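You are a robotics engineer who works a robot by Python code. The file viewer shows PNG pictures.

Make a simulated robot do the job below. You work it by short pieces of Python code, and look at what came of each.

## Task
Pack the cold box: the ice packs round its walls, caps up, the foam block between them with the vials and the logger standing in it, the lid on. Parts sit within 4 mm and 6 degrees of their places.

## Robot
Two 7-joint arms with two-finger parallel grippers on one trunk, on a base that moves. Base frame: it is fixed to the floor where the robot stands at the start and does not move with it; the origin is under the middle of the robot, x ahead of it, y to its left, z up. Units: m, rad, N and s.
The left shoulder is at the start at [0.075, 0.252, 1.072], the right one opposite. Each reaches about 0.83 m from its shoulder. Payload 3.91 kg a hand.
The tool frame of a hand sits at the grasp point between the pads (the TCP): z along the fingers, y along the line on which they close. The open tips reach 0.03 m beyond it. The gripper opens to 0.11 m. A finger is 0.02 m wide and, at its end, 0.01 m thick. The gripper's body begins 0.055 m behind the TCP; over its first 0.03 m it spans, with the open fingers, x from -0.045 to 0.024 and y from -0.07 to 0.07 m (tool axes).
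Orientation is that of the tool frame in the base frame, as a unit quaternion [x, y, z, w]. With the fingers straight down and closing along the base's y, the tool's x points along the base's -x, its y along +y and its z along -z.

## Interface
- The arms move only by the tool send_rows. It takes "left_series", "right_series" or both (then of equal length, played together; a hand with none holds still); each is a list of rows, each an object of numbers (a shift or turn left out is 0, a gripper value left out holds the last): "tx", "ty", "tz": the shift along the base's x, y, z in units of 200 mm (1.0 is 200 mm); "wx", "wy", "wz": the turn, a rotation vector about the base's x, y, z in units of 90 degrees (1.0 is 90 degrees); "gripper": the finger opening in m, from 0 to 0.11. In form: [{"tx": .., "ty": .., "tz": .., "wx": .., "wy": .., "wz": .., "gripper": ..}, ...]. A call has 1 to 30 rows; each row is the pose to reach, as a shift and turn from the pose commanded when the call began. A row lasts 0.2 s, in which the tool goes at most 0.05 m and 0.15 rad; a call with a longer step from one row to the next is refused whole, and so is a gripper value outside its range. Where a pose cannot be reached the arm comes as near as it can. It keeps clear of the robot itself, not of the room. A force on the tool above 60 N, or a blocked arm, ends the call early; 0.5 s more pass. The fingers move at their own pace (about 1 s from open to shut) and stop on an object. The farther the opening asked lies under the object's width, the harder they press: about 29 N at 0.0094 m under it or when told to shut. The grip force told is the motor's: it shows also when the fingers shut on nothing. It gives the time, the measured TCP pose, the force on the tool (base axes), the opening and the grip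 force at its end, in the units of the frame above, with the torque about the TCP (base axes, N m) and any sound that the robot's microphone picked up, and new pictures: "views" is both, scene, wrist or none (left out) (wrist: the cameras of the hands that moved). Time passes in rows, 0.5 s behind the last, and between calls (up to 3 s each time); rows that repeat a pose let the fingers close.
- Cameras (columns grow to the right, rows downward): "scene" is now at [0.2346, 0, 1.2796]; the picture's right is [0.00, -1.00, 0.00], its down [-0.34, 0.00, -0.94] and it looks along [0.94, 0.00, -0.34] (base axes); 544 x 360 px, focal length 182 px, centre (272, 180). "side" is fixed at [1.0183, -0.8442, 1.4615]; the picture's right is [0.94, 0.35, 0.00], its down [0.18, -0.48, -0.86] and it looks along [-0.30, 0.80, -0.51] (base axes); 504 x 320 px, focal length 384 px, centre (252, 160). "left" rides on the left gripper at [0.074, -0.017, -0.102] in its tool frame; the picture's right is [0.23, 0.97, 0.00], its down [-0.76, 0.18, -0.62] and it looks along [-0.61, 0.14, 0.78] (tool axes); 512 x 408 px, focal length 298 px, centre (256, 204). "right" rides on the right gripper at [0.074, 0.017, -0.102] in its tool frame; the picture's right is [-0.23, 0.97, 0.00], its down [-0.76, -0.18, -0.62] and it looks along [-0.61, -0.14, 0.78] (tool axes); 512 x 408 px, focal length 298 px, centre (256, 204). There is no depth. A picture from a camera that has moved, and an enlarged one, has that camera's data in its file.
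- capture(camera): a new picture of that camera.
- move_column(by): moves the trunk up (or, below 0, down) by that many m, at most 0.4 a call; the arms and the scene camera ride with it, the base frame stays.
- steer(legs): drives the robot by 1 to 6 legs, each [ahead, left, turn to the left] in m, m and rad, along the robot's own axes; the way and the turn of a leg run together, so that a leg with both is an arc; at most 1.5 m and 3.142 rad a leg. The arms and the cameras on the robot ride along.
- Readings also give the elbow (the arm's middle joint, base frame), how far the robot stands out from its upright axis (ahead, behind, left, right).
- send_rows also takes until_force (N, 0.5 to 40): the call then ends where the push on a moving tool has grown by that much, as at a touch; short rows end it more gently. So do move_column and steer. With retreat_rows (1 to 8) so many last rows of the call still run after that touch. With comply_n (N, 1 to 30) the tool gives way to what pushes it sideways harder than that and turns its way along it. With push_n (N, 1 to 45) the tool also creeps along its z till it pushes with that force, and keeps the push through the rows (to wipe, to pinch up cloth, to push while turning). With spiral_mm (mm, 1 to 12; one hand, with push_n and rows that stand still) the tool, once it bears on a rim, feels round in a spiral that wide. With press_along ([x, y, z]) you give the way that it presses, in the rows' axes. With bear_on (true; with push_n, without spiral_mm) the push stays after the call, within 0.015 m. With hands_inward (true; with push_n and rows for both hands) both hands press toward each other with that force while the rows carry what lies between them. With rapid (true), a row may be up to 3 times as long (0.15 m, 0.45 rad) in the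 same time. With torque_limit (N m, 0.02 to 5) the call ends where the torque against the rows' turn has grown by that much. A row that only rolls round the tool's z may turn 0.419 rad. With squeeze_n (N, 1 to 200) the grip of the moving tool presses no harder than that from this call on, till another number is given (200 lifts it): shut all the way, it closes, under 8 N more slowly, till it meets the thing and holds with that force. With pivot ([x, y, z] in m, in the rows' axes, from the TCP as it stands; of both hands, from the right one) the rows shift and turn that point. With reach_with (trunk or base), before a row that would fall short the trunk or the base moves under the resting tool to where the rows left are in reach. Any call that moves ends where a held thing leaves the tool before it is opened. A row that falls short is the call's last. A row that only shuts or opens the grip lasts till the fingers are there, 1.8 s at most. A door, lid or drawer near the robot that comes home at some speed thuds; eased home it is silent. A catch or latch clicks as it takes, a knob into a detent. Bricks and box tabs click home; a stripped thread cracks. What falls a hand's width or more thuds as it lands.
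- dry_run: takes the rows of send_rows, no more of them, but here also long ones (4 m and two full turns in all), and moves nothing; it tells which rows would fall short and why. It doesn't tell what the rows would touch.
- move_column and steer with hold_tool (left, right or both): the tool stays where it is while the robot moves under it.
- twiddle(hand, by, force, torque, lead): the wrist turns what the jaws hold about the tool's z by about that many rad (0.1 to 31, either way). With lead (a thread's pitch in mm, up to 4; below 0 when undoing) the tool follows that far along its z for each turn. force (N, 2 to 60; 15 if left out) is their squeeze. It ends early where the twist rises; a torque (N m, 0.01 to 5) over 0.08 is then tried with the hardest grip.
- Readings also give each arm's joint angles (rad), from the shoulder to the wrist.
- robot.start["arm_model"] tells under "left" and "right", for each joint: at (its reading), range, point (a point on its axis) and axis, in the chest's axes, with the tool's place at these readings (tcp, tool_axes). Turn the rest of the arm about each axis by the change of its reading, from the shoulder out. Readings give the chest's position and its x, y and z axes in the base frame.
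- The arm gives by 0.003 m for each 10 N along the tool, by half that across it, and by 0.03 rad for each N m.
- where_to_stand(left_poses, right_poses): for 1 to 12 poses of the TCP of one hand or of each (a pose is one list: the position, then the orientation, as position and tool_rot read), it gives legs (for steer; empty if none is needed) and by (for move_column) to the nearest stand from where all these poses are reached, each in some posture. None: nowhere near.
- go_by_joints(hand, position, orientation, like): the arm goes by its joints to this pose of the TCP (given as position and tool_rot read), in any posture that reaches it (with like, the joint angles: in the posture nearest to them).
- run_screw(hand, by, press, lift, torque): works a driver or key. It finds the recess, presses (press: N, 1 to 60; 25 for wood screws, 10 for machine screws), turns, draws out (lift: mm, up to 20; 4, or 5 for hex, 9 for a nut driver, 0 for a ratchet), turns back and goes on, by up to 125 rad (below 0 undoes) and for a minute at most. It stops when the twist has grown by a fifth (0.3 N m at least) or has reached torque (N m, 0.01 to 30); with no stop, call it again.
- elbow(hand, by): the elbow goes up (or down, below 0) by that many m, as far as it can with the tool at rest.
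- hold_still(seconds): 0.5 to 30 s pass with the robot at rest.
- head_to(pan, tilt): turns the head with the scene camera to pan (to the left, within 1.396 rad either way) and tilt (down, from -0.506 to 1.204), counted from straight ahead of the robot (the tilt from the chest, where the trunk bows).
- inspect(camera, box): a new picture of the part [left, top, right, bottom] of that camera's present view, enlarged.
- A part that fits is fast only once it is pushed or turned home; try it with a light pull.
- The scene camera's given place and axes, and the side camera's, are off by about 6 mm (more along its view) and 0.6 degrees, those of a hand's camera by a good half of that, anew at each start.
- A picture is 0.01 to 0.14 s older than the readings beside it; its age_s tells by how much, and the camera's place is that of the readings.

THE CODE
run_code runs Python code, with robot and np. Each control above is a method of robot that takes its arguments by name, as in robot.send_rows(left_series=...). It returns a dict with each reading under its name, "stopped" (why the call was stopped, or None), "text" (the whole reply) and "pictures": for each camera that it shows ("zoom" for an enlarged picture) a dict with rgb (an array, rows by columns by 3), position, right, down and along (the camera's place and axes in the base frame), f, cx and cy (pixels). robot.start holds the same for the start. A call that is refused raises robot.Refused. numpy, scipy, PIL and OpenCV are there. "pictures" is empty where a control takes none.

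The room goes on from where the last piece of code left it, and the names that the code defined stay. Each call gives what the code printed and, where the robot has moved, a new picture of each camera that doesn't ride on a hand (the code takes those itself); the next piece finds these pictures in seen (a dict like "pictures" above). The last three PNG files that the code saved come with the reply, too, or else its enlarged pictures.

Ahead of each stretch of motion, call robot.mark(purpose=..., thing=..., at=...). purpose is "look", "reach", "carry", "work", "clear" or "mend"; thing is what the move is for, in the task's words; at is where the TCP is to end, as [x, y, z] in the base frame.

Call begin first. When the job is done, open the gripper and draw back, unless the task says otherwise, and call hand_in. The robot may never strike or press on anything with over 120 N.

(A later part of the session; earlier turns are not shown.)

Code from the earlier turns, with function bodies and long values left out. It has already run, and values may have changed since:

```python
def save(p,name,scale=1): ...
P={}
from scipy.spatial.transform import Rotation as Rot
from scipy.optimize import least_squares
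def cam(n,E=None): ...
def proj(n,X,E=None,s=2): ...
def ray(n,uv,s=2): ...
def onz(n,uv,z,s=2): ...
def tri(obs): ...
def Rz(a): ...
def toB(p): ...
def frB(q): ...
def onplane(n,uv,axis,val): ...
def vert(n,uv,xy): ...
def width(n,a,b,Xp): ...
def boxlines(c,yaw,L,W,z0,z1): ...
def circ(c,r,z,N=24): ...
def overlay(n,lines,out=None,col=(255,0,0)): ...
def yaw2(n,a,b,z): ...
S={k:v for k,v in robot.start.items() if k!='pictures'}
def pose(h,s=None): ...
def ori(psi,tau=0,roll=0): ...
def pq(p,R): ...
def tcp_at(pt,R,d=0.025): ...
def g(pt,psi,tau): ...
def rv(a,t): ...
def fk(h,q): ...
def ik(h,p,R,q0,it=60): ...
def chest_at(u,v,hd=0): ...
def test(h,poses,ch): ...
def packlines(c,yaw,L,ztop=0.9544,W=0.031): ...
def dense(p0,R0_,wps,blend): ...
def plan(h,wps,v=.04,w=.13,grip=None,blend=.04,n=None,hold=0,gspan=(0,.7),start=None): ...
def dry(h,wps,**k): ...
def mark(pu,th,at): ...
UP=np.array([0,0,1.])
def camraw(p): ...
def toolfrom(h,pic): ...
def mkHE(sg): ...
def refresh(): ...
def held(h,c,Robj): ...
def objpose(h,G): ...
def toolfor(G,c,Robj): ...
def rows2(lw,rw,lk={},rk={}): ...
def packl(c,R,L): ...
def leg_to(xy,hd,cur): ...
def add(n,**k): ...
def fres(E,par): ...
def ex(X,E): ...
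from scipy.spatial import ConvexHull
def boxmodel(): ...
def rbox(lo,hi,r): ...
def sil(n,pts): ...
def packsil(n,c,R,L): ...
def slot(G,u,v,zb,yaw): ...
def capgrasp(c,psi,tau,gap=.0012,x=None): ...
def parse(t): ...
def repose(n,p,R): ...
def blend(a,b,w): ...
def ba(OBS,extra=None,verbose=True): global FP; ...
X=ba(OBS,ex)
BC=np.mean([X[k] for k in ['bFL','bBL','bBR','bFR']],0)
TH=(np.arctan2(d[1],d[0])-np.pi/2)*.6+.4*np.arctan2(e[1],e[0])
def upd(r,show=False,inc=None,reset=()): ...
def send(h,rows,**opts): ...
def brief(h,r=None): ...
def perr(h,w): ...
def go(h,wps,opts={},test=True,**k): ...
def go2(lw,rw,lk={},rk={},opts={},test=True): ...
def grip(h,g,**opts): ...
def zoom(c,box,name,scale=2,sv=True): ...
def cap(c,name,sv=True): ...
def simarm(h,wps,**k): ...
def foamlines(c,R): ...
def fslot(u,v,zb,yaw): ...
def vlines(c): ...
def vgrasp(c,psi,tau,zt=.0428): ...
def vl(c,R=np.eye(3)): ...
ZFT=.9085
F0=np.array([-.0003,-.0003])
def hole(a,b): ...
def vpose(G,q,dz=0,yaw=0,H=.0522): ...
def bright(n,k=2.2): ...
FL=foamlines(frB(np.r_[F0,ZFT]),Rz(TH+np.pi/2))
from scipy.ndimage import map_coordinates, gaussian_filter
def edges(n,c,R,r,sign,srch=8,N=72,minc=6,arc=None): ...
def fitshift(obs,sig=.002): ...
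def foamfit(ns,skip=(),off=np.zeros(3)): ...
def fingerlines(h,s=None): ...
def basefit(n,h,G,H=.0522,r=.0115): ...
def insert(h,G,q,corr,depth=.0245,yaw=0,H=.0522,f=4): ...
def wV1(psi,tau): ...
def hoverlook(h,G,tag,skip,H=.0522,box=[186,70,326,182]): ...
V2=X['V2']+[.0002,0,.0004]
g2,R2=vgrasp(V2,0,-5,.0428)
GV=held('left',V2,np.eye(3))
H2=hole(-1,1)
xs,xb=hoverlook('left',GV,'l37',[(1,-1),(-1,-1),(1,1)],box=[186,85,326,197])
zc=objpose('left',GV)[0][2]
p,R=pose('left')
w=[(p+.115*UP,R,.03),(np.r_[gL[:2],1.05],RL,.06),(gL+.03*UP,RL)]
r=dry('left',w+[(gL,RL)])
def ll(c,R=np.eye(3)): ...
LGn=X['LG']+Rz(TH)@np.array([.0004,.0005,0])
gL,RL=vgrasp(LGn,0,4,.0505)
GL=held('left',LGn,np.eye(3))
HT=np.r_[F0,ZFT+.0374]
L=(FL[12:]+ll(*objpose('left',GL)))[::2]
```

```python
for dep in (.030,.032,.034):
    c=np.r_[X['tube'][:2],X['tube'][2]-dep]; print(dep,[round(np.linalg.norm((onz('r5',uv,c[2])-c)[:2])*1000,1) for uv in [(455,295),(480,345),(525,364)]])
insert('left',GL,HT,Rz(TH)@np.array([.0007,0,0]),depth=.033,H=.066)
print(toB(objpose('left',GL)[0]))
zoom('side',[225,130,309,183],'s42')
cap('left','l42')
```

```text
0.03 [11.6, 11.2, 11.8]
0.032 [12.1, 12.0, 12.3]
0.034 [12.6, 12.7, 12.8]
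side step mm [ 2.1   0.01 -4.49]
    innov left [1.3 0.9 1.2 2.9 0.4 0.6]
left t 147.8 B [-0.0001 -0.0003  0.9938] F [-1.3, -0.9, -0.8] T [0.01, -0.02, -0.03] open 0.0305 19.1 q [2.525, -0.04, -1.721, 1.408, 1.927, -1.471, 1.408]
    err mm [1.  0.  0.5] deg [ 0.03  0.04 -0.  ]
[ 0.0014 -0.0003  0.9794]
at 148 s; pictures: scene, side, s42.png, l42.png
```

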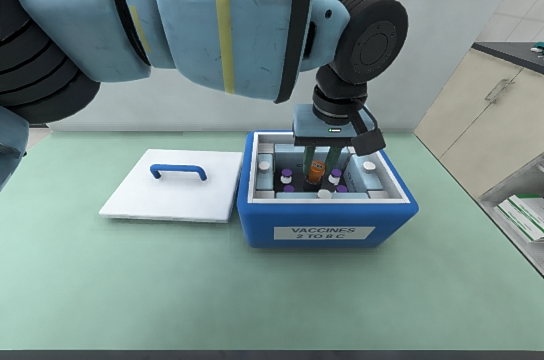

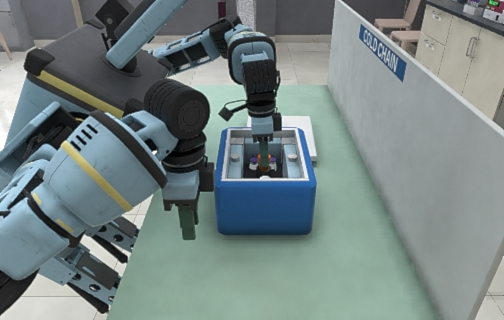

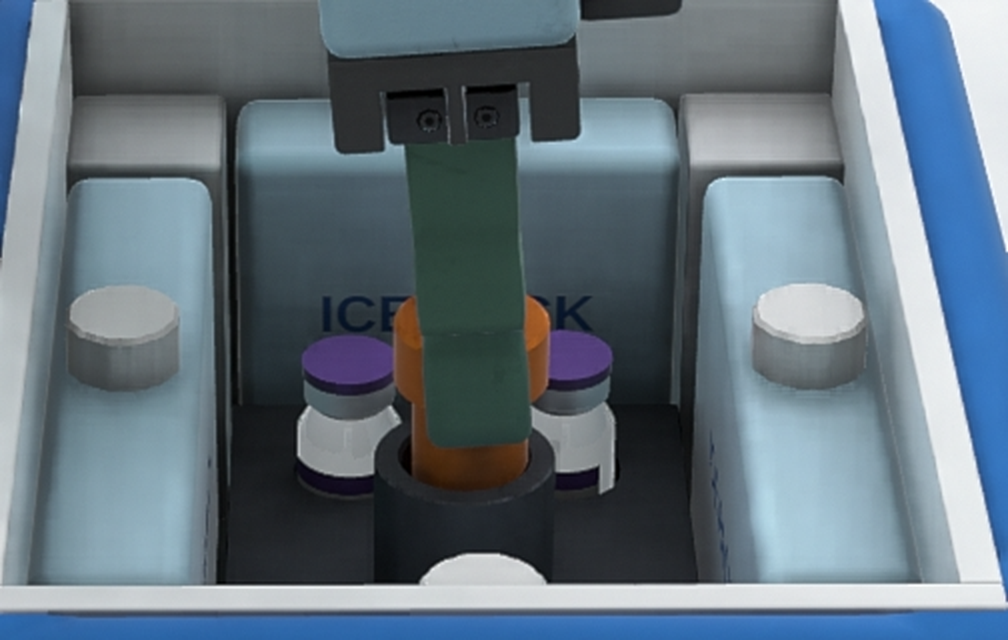

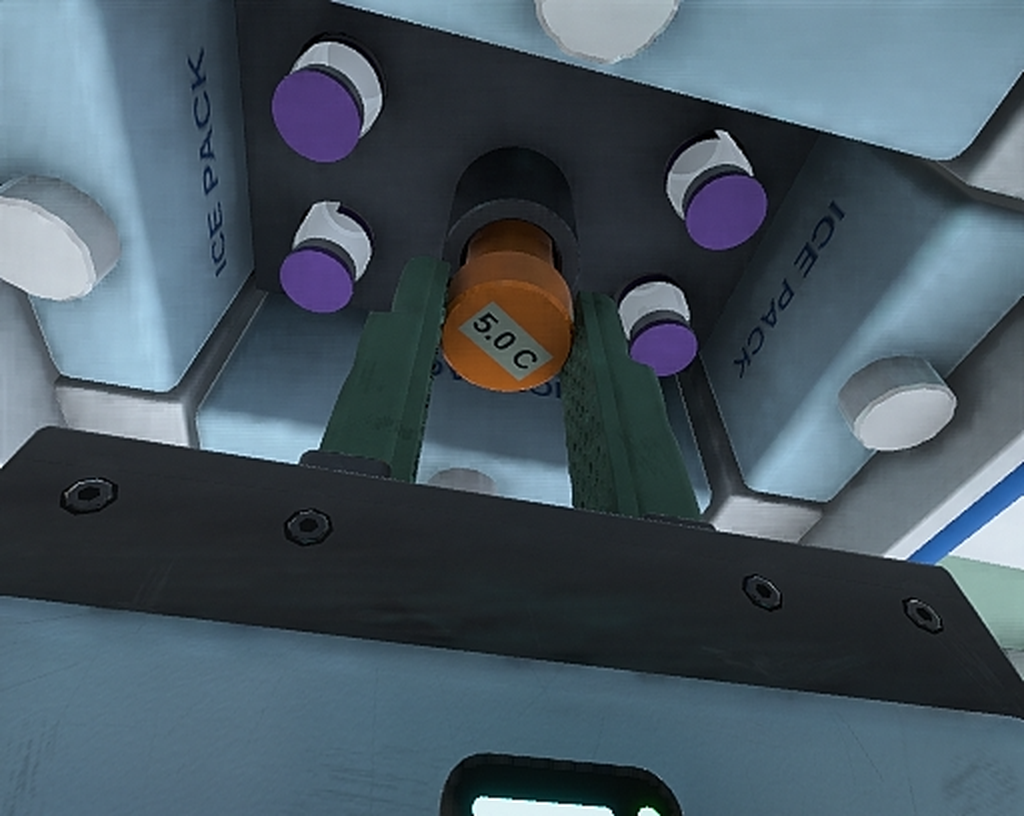

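```python
p,R=pose('left')
go('left',[(p+Rz(TH)@np.array([-.0012,0,-.003]),R)],v=.002,opts=dict(until_force=4))
print(toB(objpose('left',GL)[0]))
def silfit(model,x0,sig,names,srch=(10,4),step=12,minc=14,valid=None):
    x=np.array(x0,float); x0=x.copy()
    for sr in srch:
        pts=model(x); D=[]
        for n in names:
            im=gaussian_filter(np.asarray(P[n]['rgb'],float),(.6,.6,0)); H_,W_=im.shape[:2]
            uv=proj(n,pts); v=ConvexHull(uv).vertices; E=[]; s=np.arange(-sr-1.5,sr+1.51,.25)
            for a,b in zip(v,np.roll(v,-1)):
                d=uv[b]-uv[a]; L=np.linalg.norm(d)
                if L<step*1.5: continue
                nr=np.array([d[1],-d[0]])/L
                for t in np.arange(step/2,L,step)/L:
                    c=proj(n,pts[a]*(1-t)+pts[b]*t); q=(c+s[:,None]*nr)/2-.5
                    if q.min()<1 or q[:,0].max()>W_-2 or q[:,1].max()>H_-2: continue
                    val=np.array([map_coordinates(im[...,k],[q[:,1],q[:,0]],order=1) for k in range(3)]).T
                    g=np.linalg.norm(val[12:]-val[:-12],axis=1)/1.7; j=np.argmax(g)
                    if g[j]<minc or j in(0,len(g)-1): continue
                    if valid and not valid(n,c): continue
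                    E.append((a,b,t,c+s[j+6]*nr,nr))
            if E: D.append((n,)+tuple(np.array([e[k] for e in E]) for k in range(5)))
        def parts(x):
            pts=model(x); return [np.sum((proj(n,pts[a]*(1-t[:,None])+pts[b]*t[:,None]).reshape(-1,2)-m)*nr,1)/1.5 for n,a,b,t,m,nr in D]
        s_=least_squares(lambda x:np.concatenate(parts(x)+[(x-x0)/sig]),x,x_scale=np.array(sig),loss='cauchy'); x=s_.x
    print([(d[0],len(r),round(np.median(np.abs(r))*1.5,2)) for d,r in zip(D,parts(x))]); return x
def lidm(x): return np.r_[frB([x[0],x[1],0])[:2],0]+rbox([-x[3]/2,-x[4]/2,x[5]],[x[3]/2,x[4]/2,x[6]],.005)@Rz(TH+x[2]).T
xl=silfit(lidm,[.0615,.322,np.radians(-3),.227,.291,.858,.876],[.01,.01,.05,.01,.01,.004,.004],['c39','sc_lid','l_b','sd_left','sd_far','sd_box'],srch=(16,6,3))
print(xl,np.degrees(xl[2]))
def handlel(c,R,z=.915):
    return [(c+R@np.array(a),c+R@np.array(b)) for a,b in [((0,-.06,z),(0,.06,z)),((0,-.06,z),(0,-.06,xl[6])),((0,.06,z),(0,.06,xl[6]))]]
for n in('c39','l_b','sd_far'): overlay(n,sil(n,lidm(xl))+handlel(frB([xl[0],xl[1],0]),Rz(TH+xl[2])))
```

```text
innov left [ 0.   0.   1.5  1.2  0.9 -0.5]
left t 148.9 B [-0.001  -0.0002  0.9911] F [-0.8, 0.4, 0.2] T [-0.03, 0.01, 0.0] open 0.0305 18.9 q [2.52, -0.038, -1.723, 1.415, 1.923, -1.466, 1.414]
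    err mm [0.2 0.1 0.3] deg [0.01 0.   0.01]
[ 0.0004 -0.0002  0.9766]
[('c39', 191, 0.47), ('sc_lid', 162, 0.48), ('l_b', 114, 0.98), ('sd_left', 39, 0.25), ('sd_far', 41, 0.27), ('sd_box', 45, 0.27)]
[ 0.0603  0.3222 -0.0513  0.2256  0.2908  0.8589  0.8785] -2.9372367734310867
at 149 s; pictures: scene, side, c39_o.png, l_b_o.png, sd_far_o.png
```

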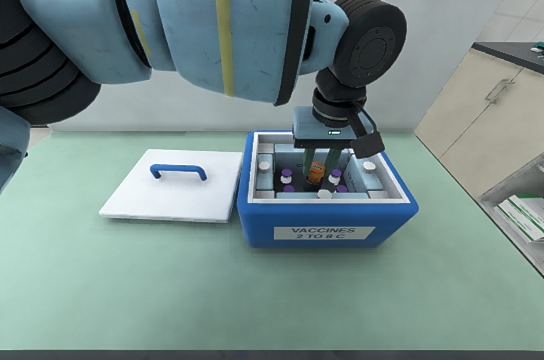

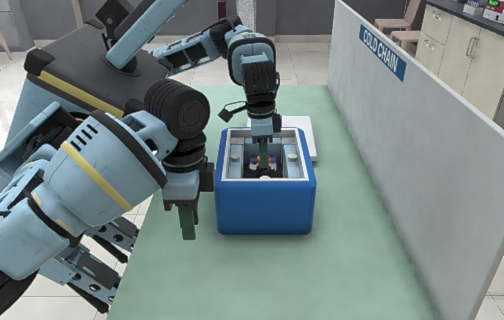

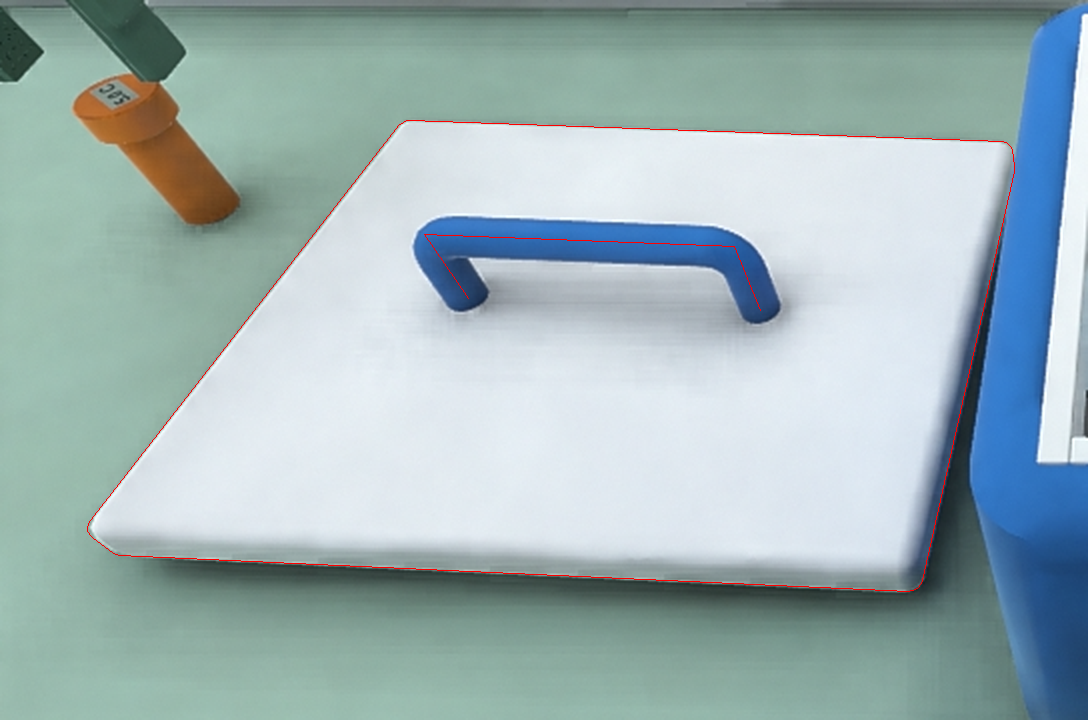

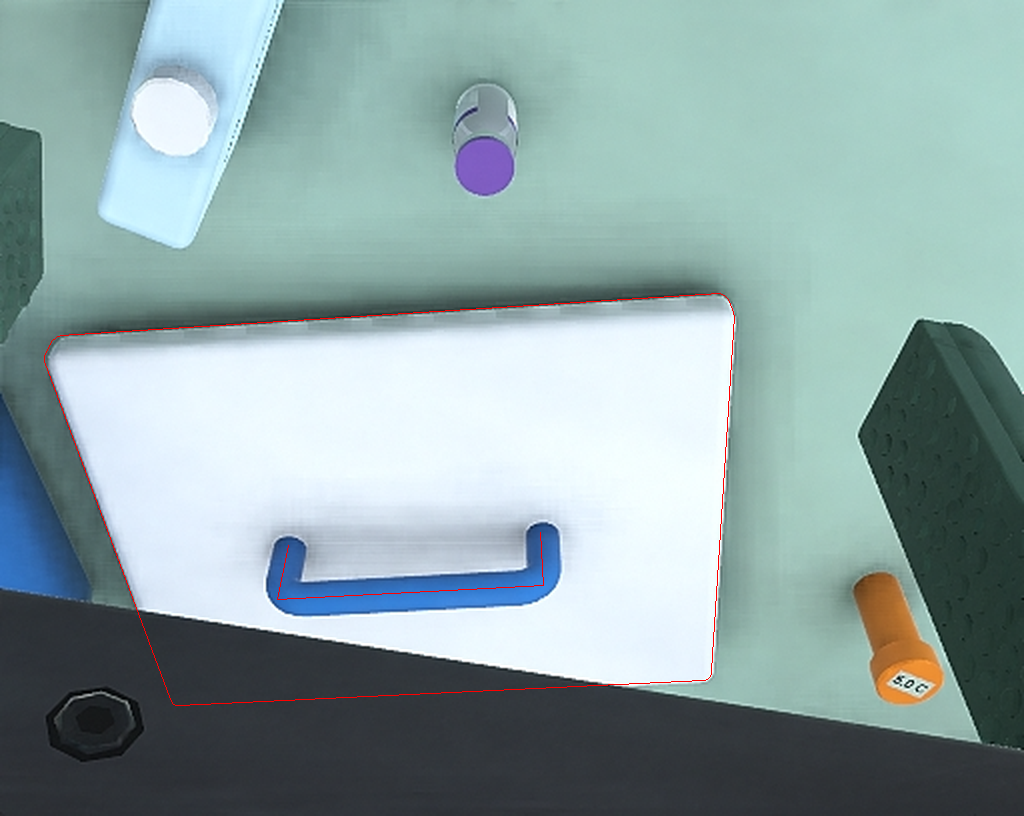

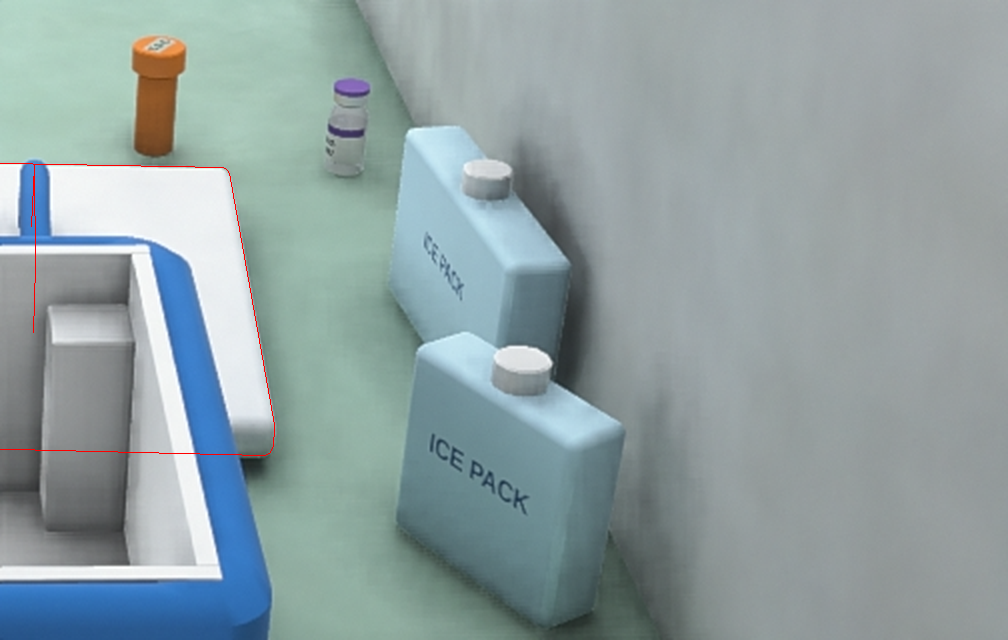

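```python
p,R=pose('left'); LC=frB([xl[0],xl[1],.878]); RLid=Rz(TH+xl[2])
RH=ori(-90+np.degrees(xl[2]),0); gH=np.r_[LC[:2],.920]
w=[(p+.075*UP,R,.03),(np.r_[gH[:2],1.06],RH,.07),(gH+.05*UP,RH)]
GHp=(RH.T@(LC-gH),RH.T@RLid)
def lpose(G,u,v,dz,yaw=0): return toolfor(G,frB([u,v,BC[2]+.020+dz]),Rz(TH+np.radians(yaw)))
r=dry('left',w[:-1]+[(gH,RH,.001),lpose(GHp,.06,.322,.04,-2),lpose(GHp,0,0,.04),lpose(GHp,0,0,0)]); assert r['text'].startswith('every')
mark('clear','logger',w[0][0])
grip('left',.044,squeeze_n=200)
mark('reach','lid',gH)
go('left',w)
def lidsil(n,c,R):
    return sil(n,c+rbox([-.1128,-.1454,-.020],[.1128,.1454,0],.005)@R.T)+[(c+R@np.array(a),c+R@np.array(b)) for a,b in [((0,-.06,.036),(0,.06,.036)),((0,-.06,.036),(0,-.06,0)),((0,.06,.036),(0,.06,0))]]
cap('left','l43',sv=False); overlay('l43',lidsil('l43',LC,RLid))
zoom('scene',[245,125,405,231],'c43'); zoom('side',[215,125,315,189],'s43')
```

```text
dry left 32 rows: every row is in reach
left t 149.5 B [-0.001  -0.0002  0.9911] F [-0.7, 0.5, 1.3] T [-0.01, 0.0, 0.02] open 0.0442 0.0 q [2.52, -0.038, -1.723, 1.415, 1.923, -1.466, 1.414]
    left_mean force: [0.09, 0.11, 0.07]
    innov left [-0.2  1.8 -1.9  0.8  2.3 -1.8]
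left t 153.7 B [0.0607 0.3232 0.969 ] F [-0.2, -0.1, -0.4] T [-0.01, 0.0, 0.01] open 0.0442 0.2 q [2.327, 0.777, -1.592, 1.703, 1.733, -1.67, -0.681]
    err mm [ 0.5  1.  -1. ] deg [-0.06  0.04  0.1 ]
at 154 s; pictures: scene, side, l43_o.png, c43.png, s43.png
```

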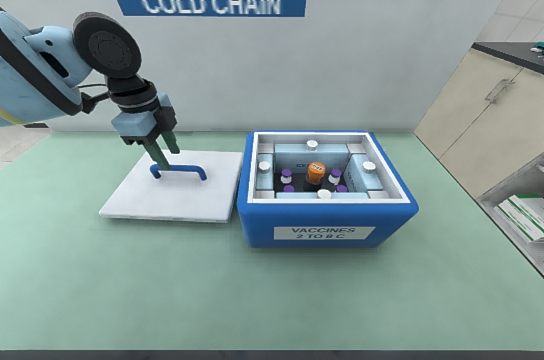

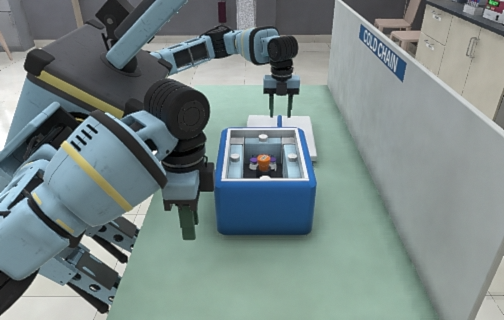

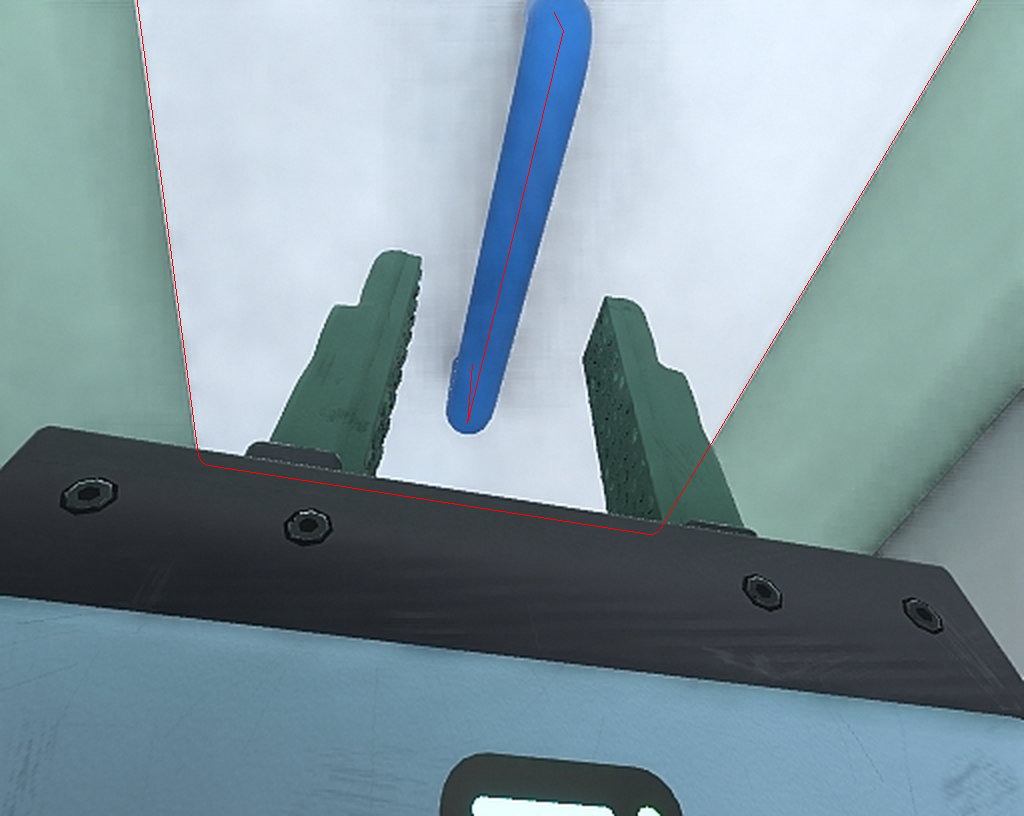

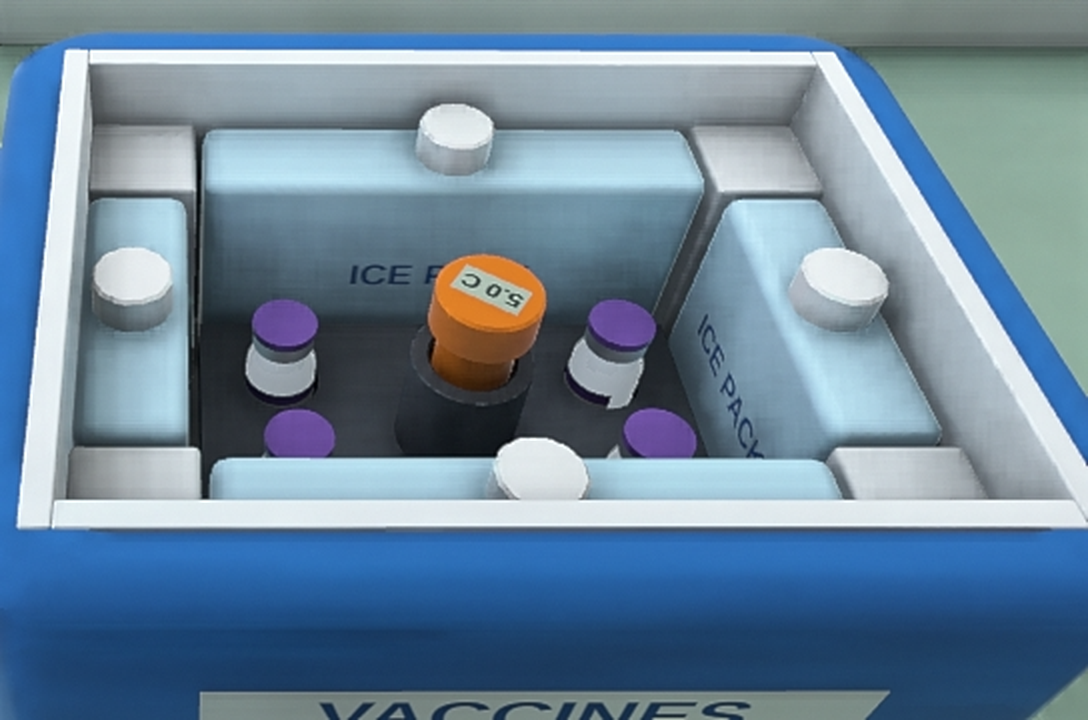

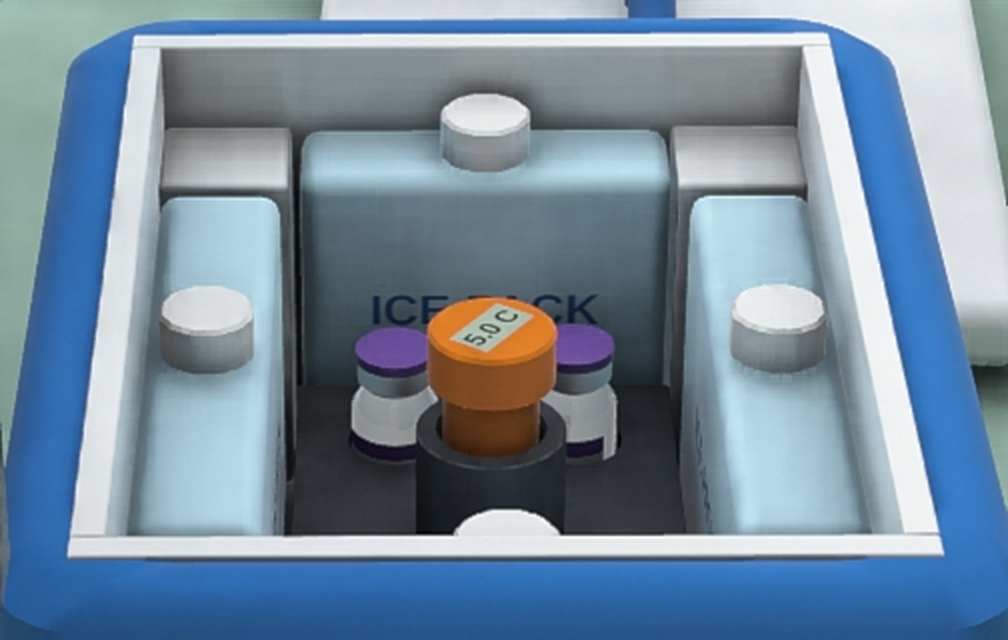

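```python
res={}
for k,a,b in [('A',(132,275),(485,114)),('B',(455,123),(778,308)),('D',(541,472),(206,310)),('C',(844,276),(506,534)),('LG',(490,289),(492,327)),('V3',(285,322),(576,344)),('V2',(299,435),(393,347)),('FL',(18,527),(133,34)),('BL',(66,48),(831,32)),('BR',(832,51),(944,555))]:
    res[k]=toB(tri([('c43',a),('s43',b)])); print(k,res[k])
print('V4',toB(onz('c43',(622,322),.9372)),'V1',toB(onz('c43',(661,434),.9372)))
assert abs(res['LG'][2]-.9765)<.003
go('left',[(gH,RH)],v=.018)
grip('left',0.,squeeze_n=200); assert .011<S['left_opening']<.02
GH=held('left',LC,RLid); print(GH[0]); GH[0][1]=0
mark('carry','lid',lpose(GH,0,0,0)[0])
go('left',[lpose(GH,.06,.325,.045,-2)+(.04,),lpose(GH,0,0,.04)+(.025,),lpose(GH,0,0,.017)],v=.028)
zoom('scene',[215,85,465,250],'c44',sv=False); overlay('c44',lidsil('c44',*objpose('left',GH)))
zoom('side',[185,95,345,197],'s44',sv=False); overlay('s44',lidsil('s44',*objpose('left',GH)))
cap('left','l44',sv=False); overlay('l44',lidsil('l44',*objpose('left',GH)))
```

```text
A [0.0004 0.1035 0.981 ]
B [0.0709 0.     0.9811]
D [-0.0703 -0.0004  0.981 ]
C [ 0.0007 -0.1014  0.9814]
LG [ 0.0002 -0.0004  0.9758]
V3 [0.0239 0.0553 0.9374]
V2 [-0.0242  0.0537  0.9379]
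FL [-0.0954  0.1268  0.9939]
BL [0.0953 0.1272 0.9933]
BR [ 0.0951 -0.1267  0.993 ]
V4 [ 0.0239 -0.0551  0.9372] V1 [-0.0229 -0.0557  0.9372]
    innov left [ 0.4 -1.3 -0.4  2.1 -1.2 -0.6]
left t 155.0 B [0.0605 0.3214 0.9198] F [-0.7, -0.4, 0.4] T [-0.02, 0.01, 0.01] open 0.0442 0.0 q [2.238, 0.784, -1.614, 1.735, 1.66, -1.593, -0.674]
    err mm [ 0.3 -0.7 -0.2] deg [-0.06  0.01 -0.19]
left t 155.8 B [0.0605 0.3214 0.9198] F [-0.7, 0.1, 0.4] T [0.06, 0.02, 0.05] open 0.0158 29.1 q [2.238, 0.784, -1.614, 1.735, 1.658, -1.593, -0.674]
    left_mean force: [-0.12, -0.02, -0.2]
[ 0.0008 -0.0003  0.0418]
    innov left [-1.1 -1.2  0.8  0.6 -0.7  1.2]
left t 160.4 B [-0.0004 -0.0012  1.0727] F [-0.5, 0.2, -2.8] T [-0.02, 0.01, 0.01] open 0.0157 29.1 q [2.559, -0.072, -1.553, 1.229, 1.981, -1.698, -0.239]
    err mm [-0.4 -0.5  0.5] deg [ 0.14 -0.22 -0.  ]
at 160 s; pictures: scene, side, c44_o.png, s44_o.png, l44_o.png
```

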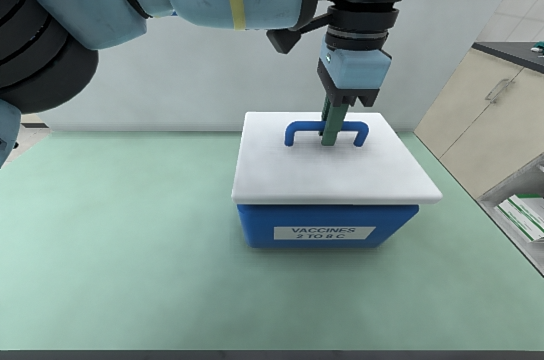

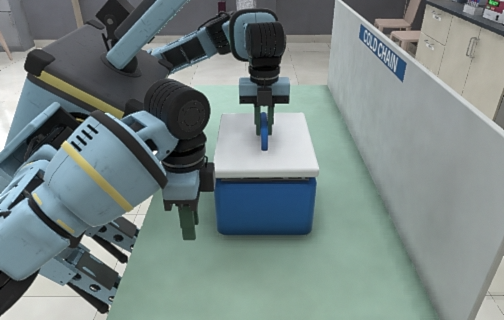

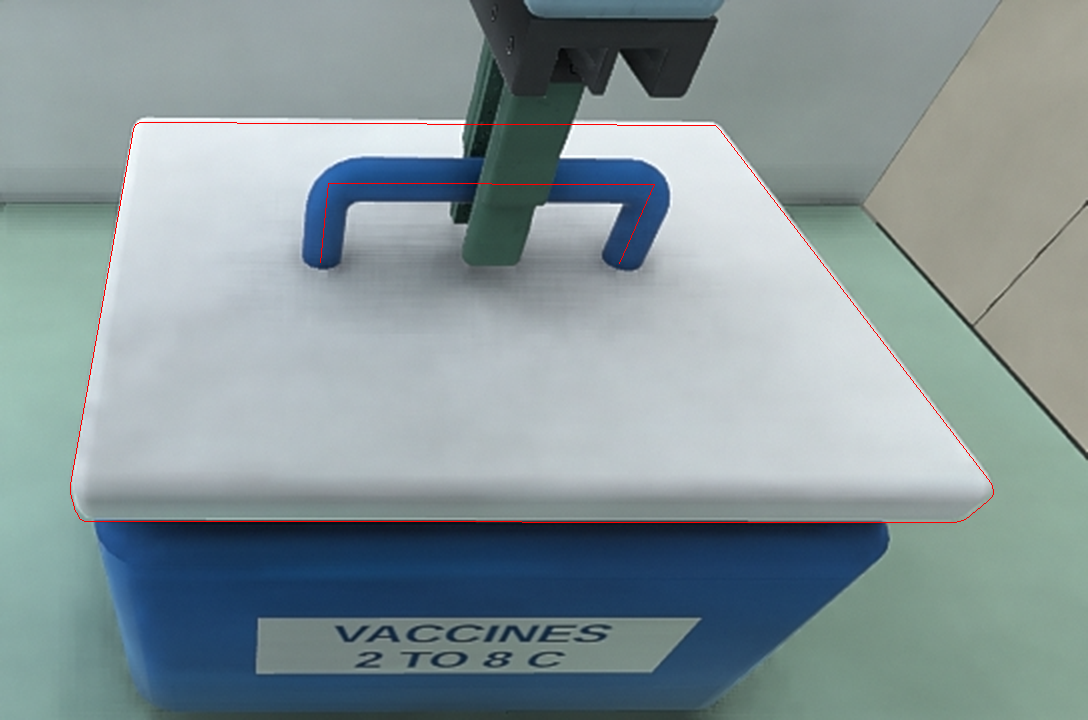

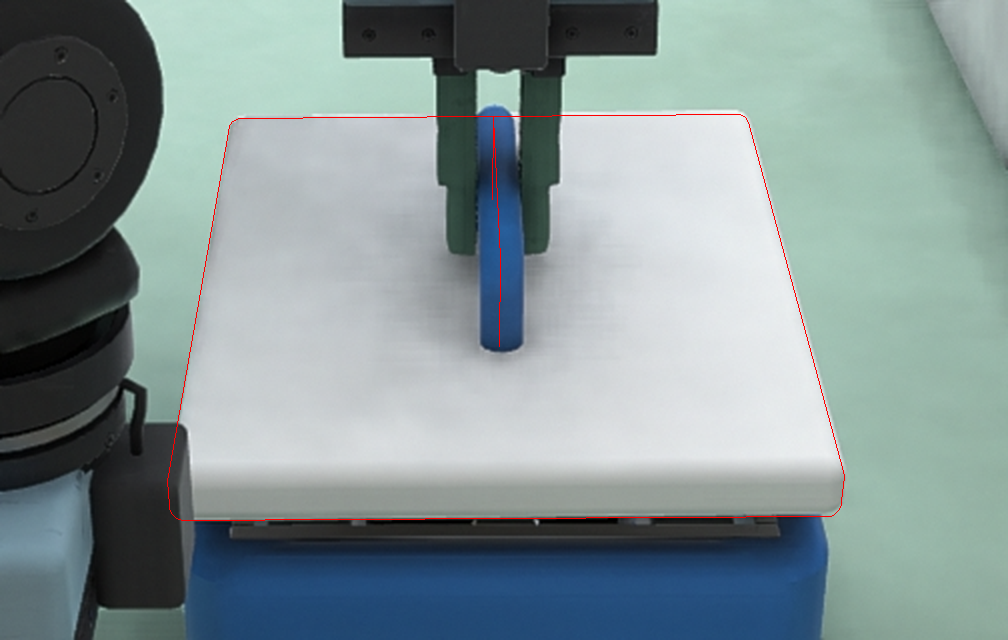

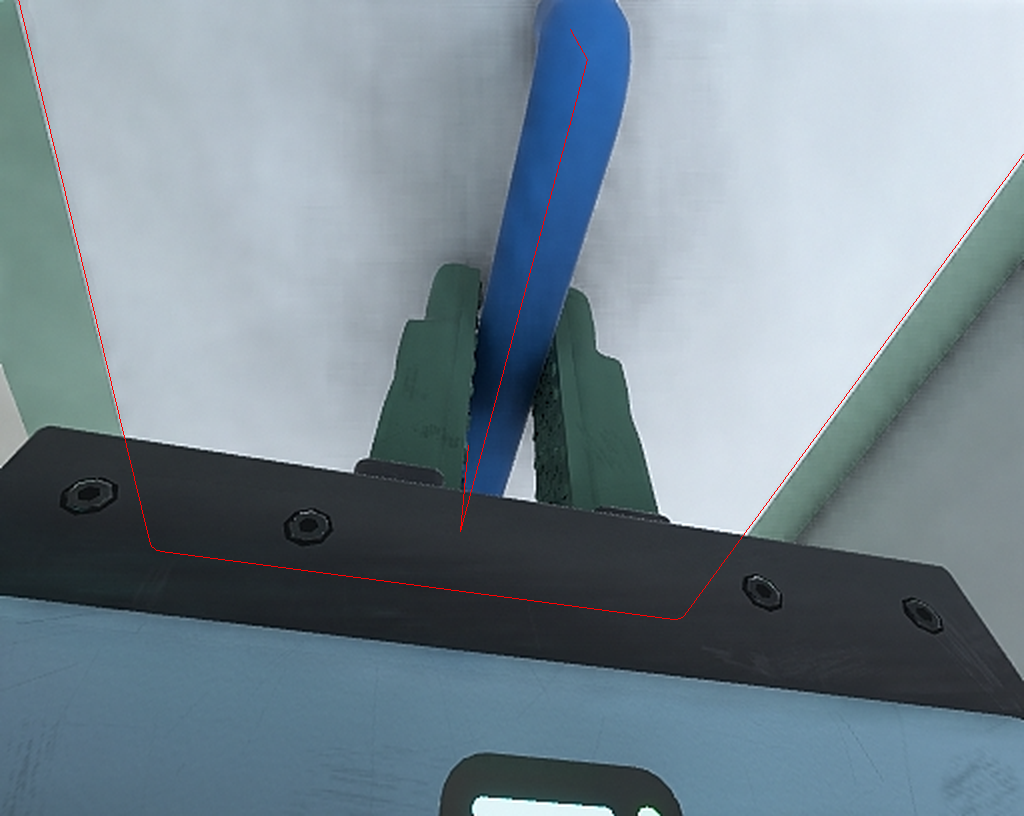

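```python
LB=rbox([-.1128,-.1454,-.0196],[.1128,.1454,0],.005)
def lid6(x): return frB(x[:3])+LB@(Rz(TH)@Rot.from_rotvec(x[3:]).as_matrix()).T
c,R=objpose('left',GH); x0=np.r_[toB(c),Rot.from_matrix(Rz(-TH)@R).as_rotvec()]; print(x0[:3],np.degrees(x0[3:]))
x6=silfit(lid6,x0,[.003]*3+[.01]*3,['c44','s44'],srch=(8,4,3),valid=lambda n,c: not(n=='s44' and c[0]<200 and c[1]>410))
print(x6[:3],np.degrees(x6[3:]))
```

```text
[-0.0003 -0.0004  1.0309] [ 0.0557 -0.252  -0.0024]
[('c44', 174, 0.48), ('s44', 124, 0.49)]
[-0.0003 -0.0011  1.0323] [ 0.428  -0.5805  0.1552]
at 160 s; pictures: none, as the robot has not moved
```

```python
xm=x0+.7*(x6-x0); GH=held('left',frB(xm[:3]),Rz(TH)@Rot.from_rotvec(xm[3:]).as_matrix())
go('left',[lpose(GH,0,0,.012)+(.002,),lpose(GH,0,0,-.004)],v=.003,opts=dict(until_force=14))
print(toB(objpose('left',GH)[0]))
zoom('scene',[215,85,465,250],'c45',sv=False); zoom('side',[185,100,345,202],'s45',sv=False)
c,R=objpose('left',GH); x0=np.r_[toB(c),Rot.from_matrix(Rz(-TH)@R).as_rotvec()]
x6=silfit(lid6,x0,[.003]*3+[.01]*3,['c45','s45'],srch=(8,4,3),valid=lambda n,c: not(n=='s45' and c[0]<200 and c[1]>380)); print(x6[:3],np.degrees(x6[3:]))
for n in('c45','s45'): overlay(n,sil(n,lid6(np.r_[0,0,BC[2]+.0196,0,0,0])))
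```

```text
left t 162.6 B [-0.0001 -0.      1.0562] F [0.7, 0.0, 7.8] T [0.14, 0.08, -0.02] open 0.0157 28.8 q [2.534, -0.058, -1.576, 1.265, 1.977, -1.66, -0.229]
    err mm [-0.3  0.1  6. ] deg [ 0.02 -0.13  0.06]
[-0.0002  0.      1.0154]
[('c45', 169, 0.27), ('s45', 116, 0.28)]
[-0.0006  0.0004  1.0148] [ 0.2098 -0.1096  0.0236]
at 163 s; pictures: scene, side, c45_o.png, s45_o.png
```

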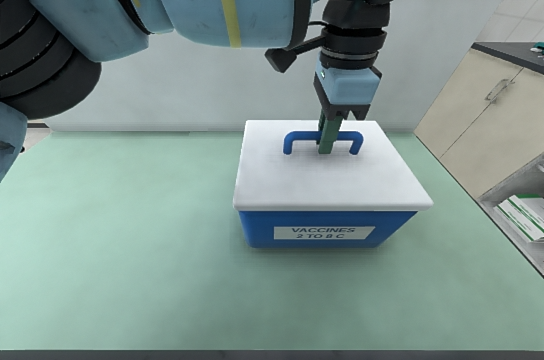

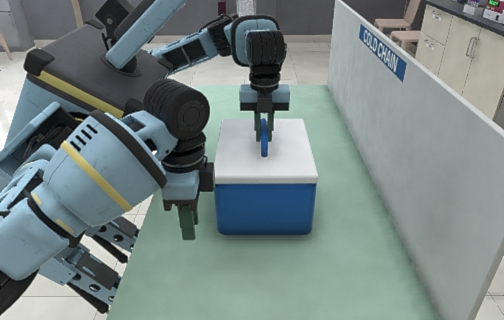

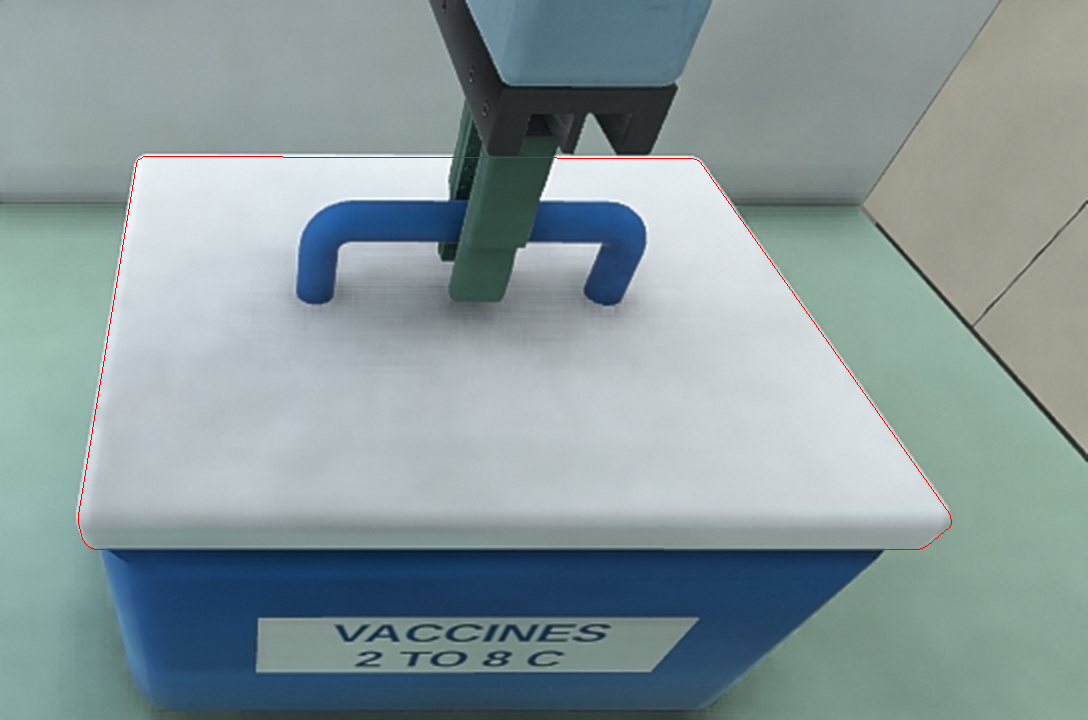

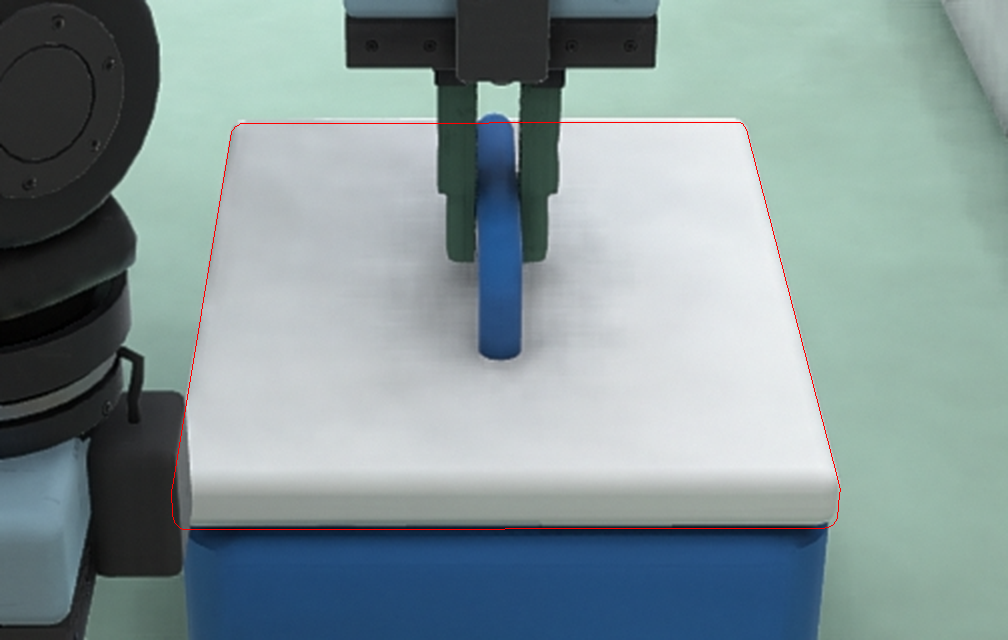

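```python
mark('work','lid',pose('left')[0])
upd(robot.send_rows(left_series=[{'tz':0.}]*8,push_n=26),reset=('left',)); brief('left')
zoom('scene',[215,85,465,250],'c46',sv=False); zoom('side',[185,100,345,202],'s46',sv=False)
x6=silfit(lid6,x6,[.003]*3+[.01]*3,['c46','s46'],srch=(8,4,3),valid=lambda n,c: not(n=='s46' and c[0]<200 and c[1]>380)); print(x6[:3],np.degrees(x6[3:]))
zoom('side',[255,155,339,208],'s47'); cap('right','r47'); cap('left','l47')
```

```text
left t 164.4 B [-0.     -0.0001  1.0561] F [0.4, 0.3, 22.0] T [0.13, 0.07, -0.05] open 0.0157 29.0 q [2.532, -0.054, -1.574, 1.269, 1.972, -1.656, -0.225]
    left_mean force: [1.21, 0.19, 20.67]
[('c46', 170, 0.25), ('s46', 116, 0.49)]
[-0.0007  0.0005  1.0148] [ 0.1917 -0.1818  0.0686]
at 164 s; pictures: scene, side, s47.png, r47.png, l47.png
```

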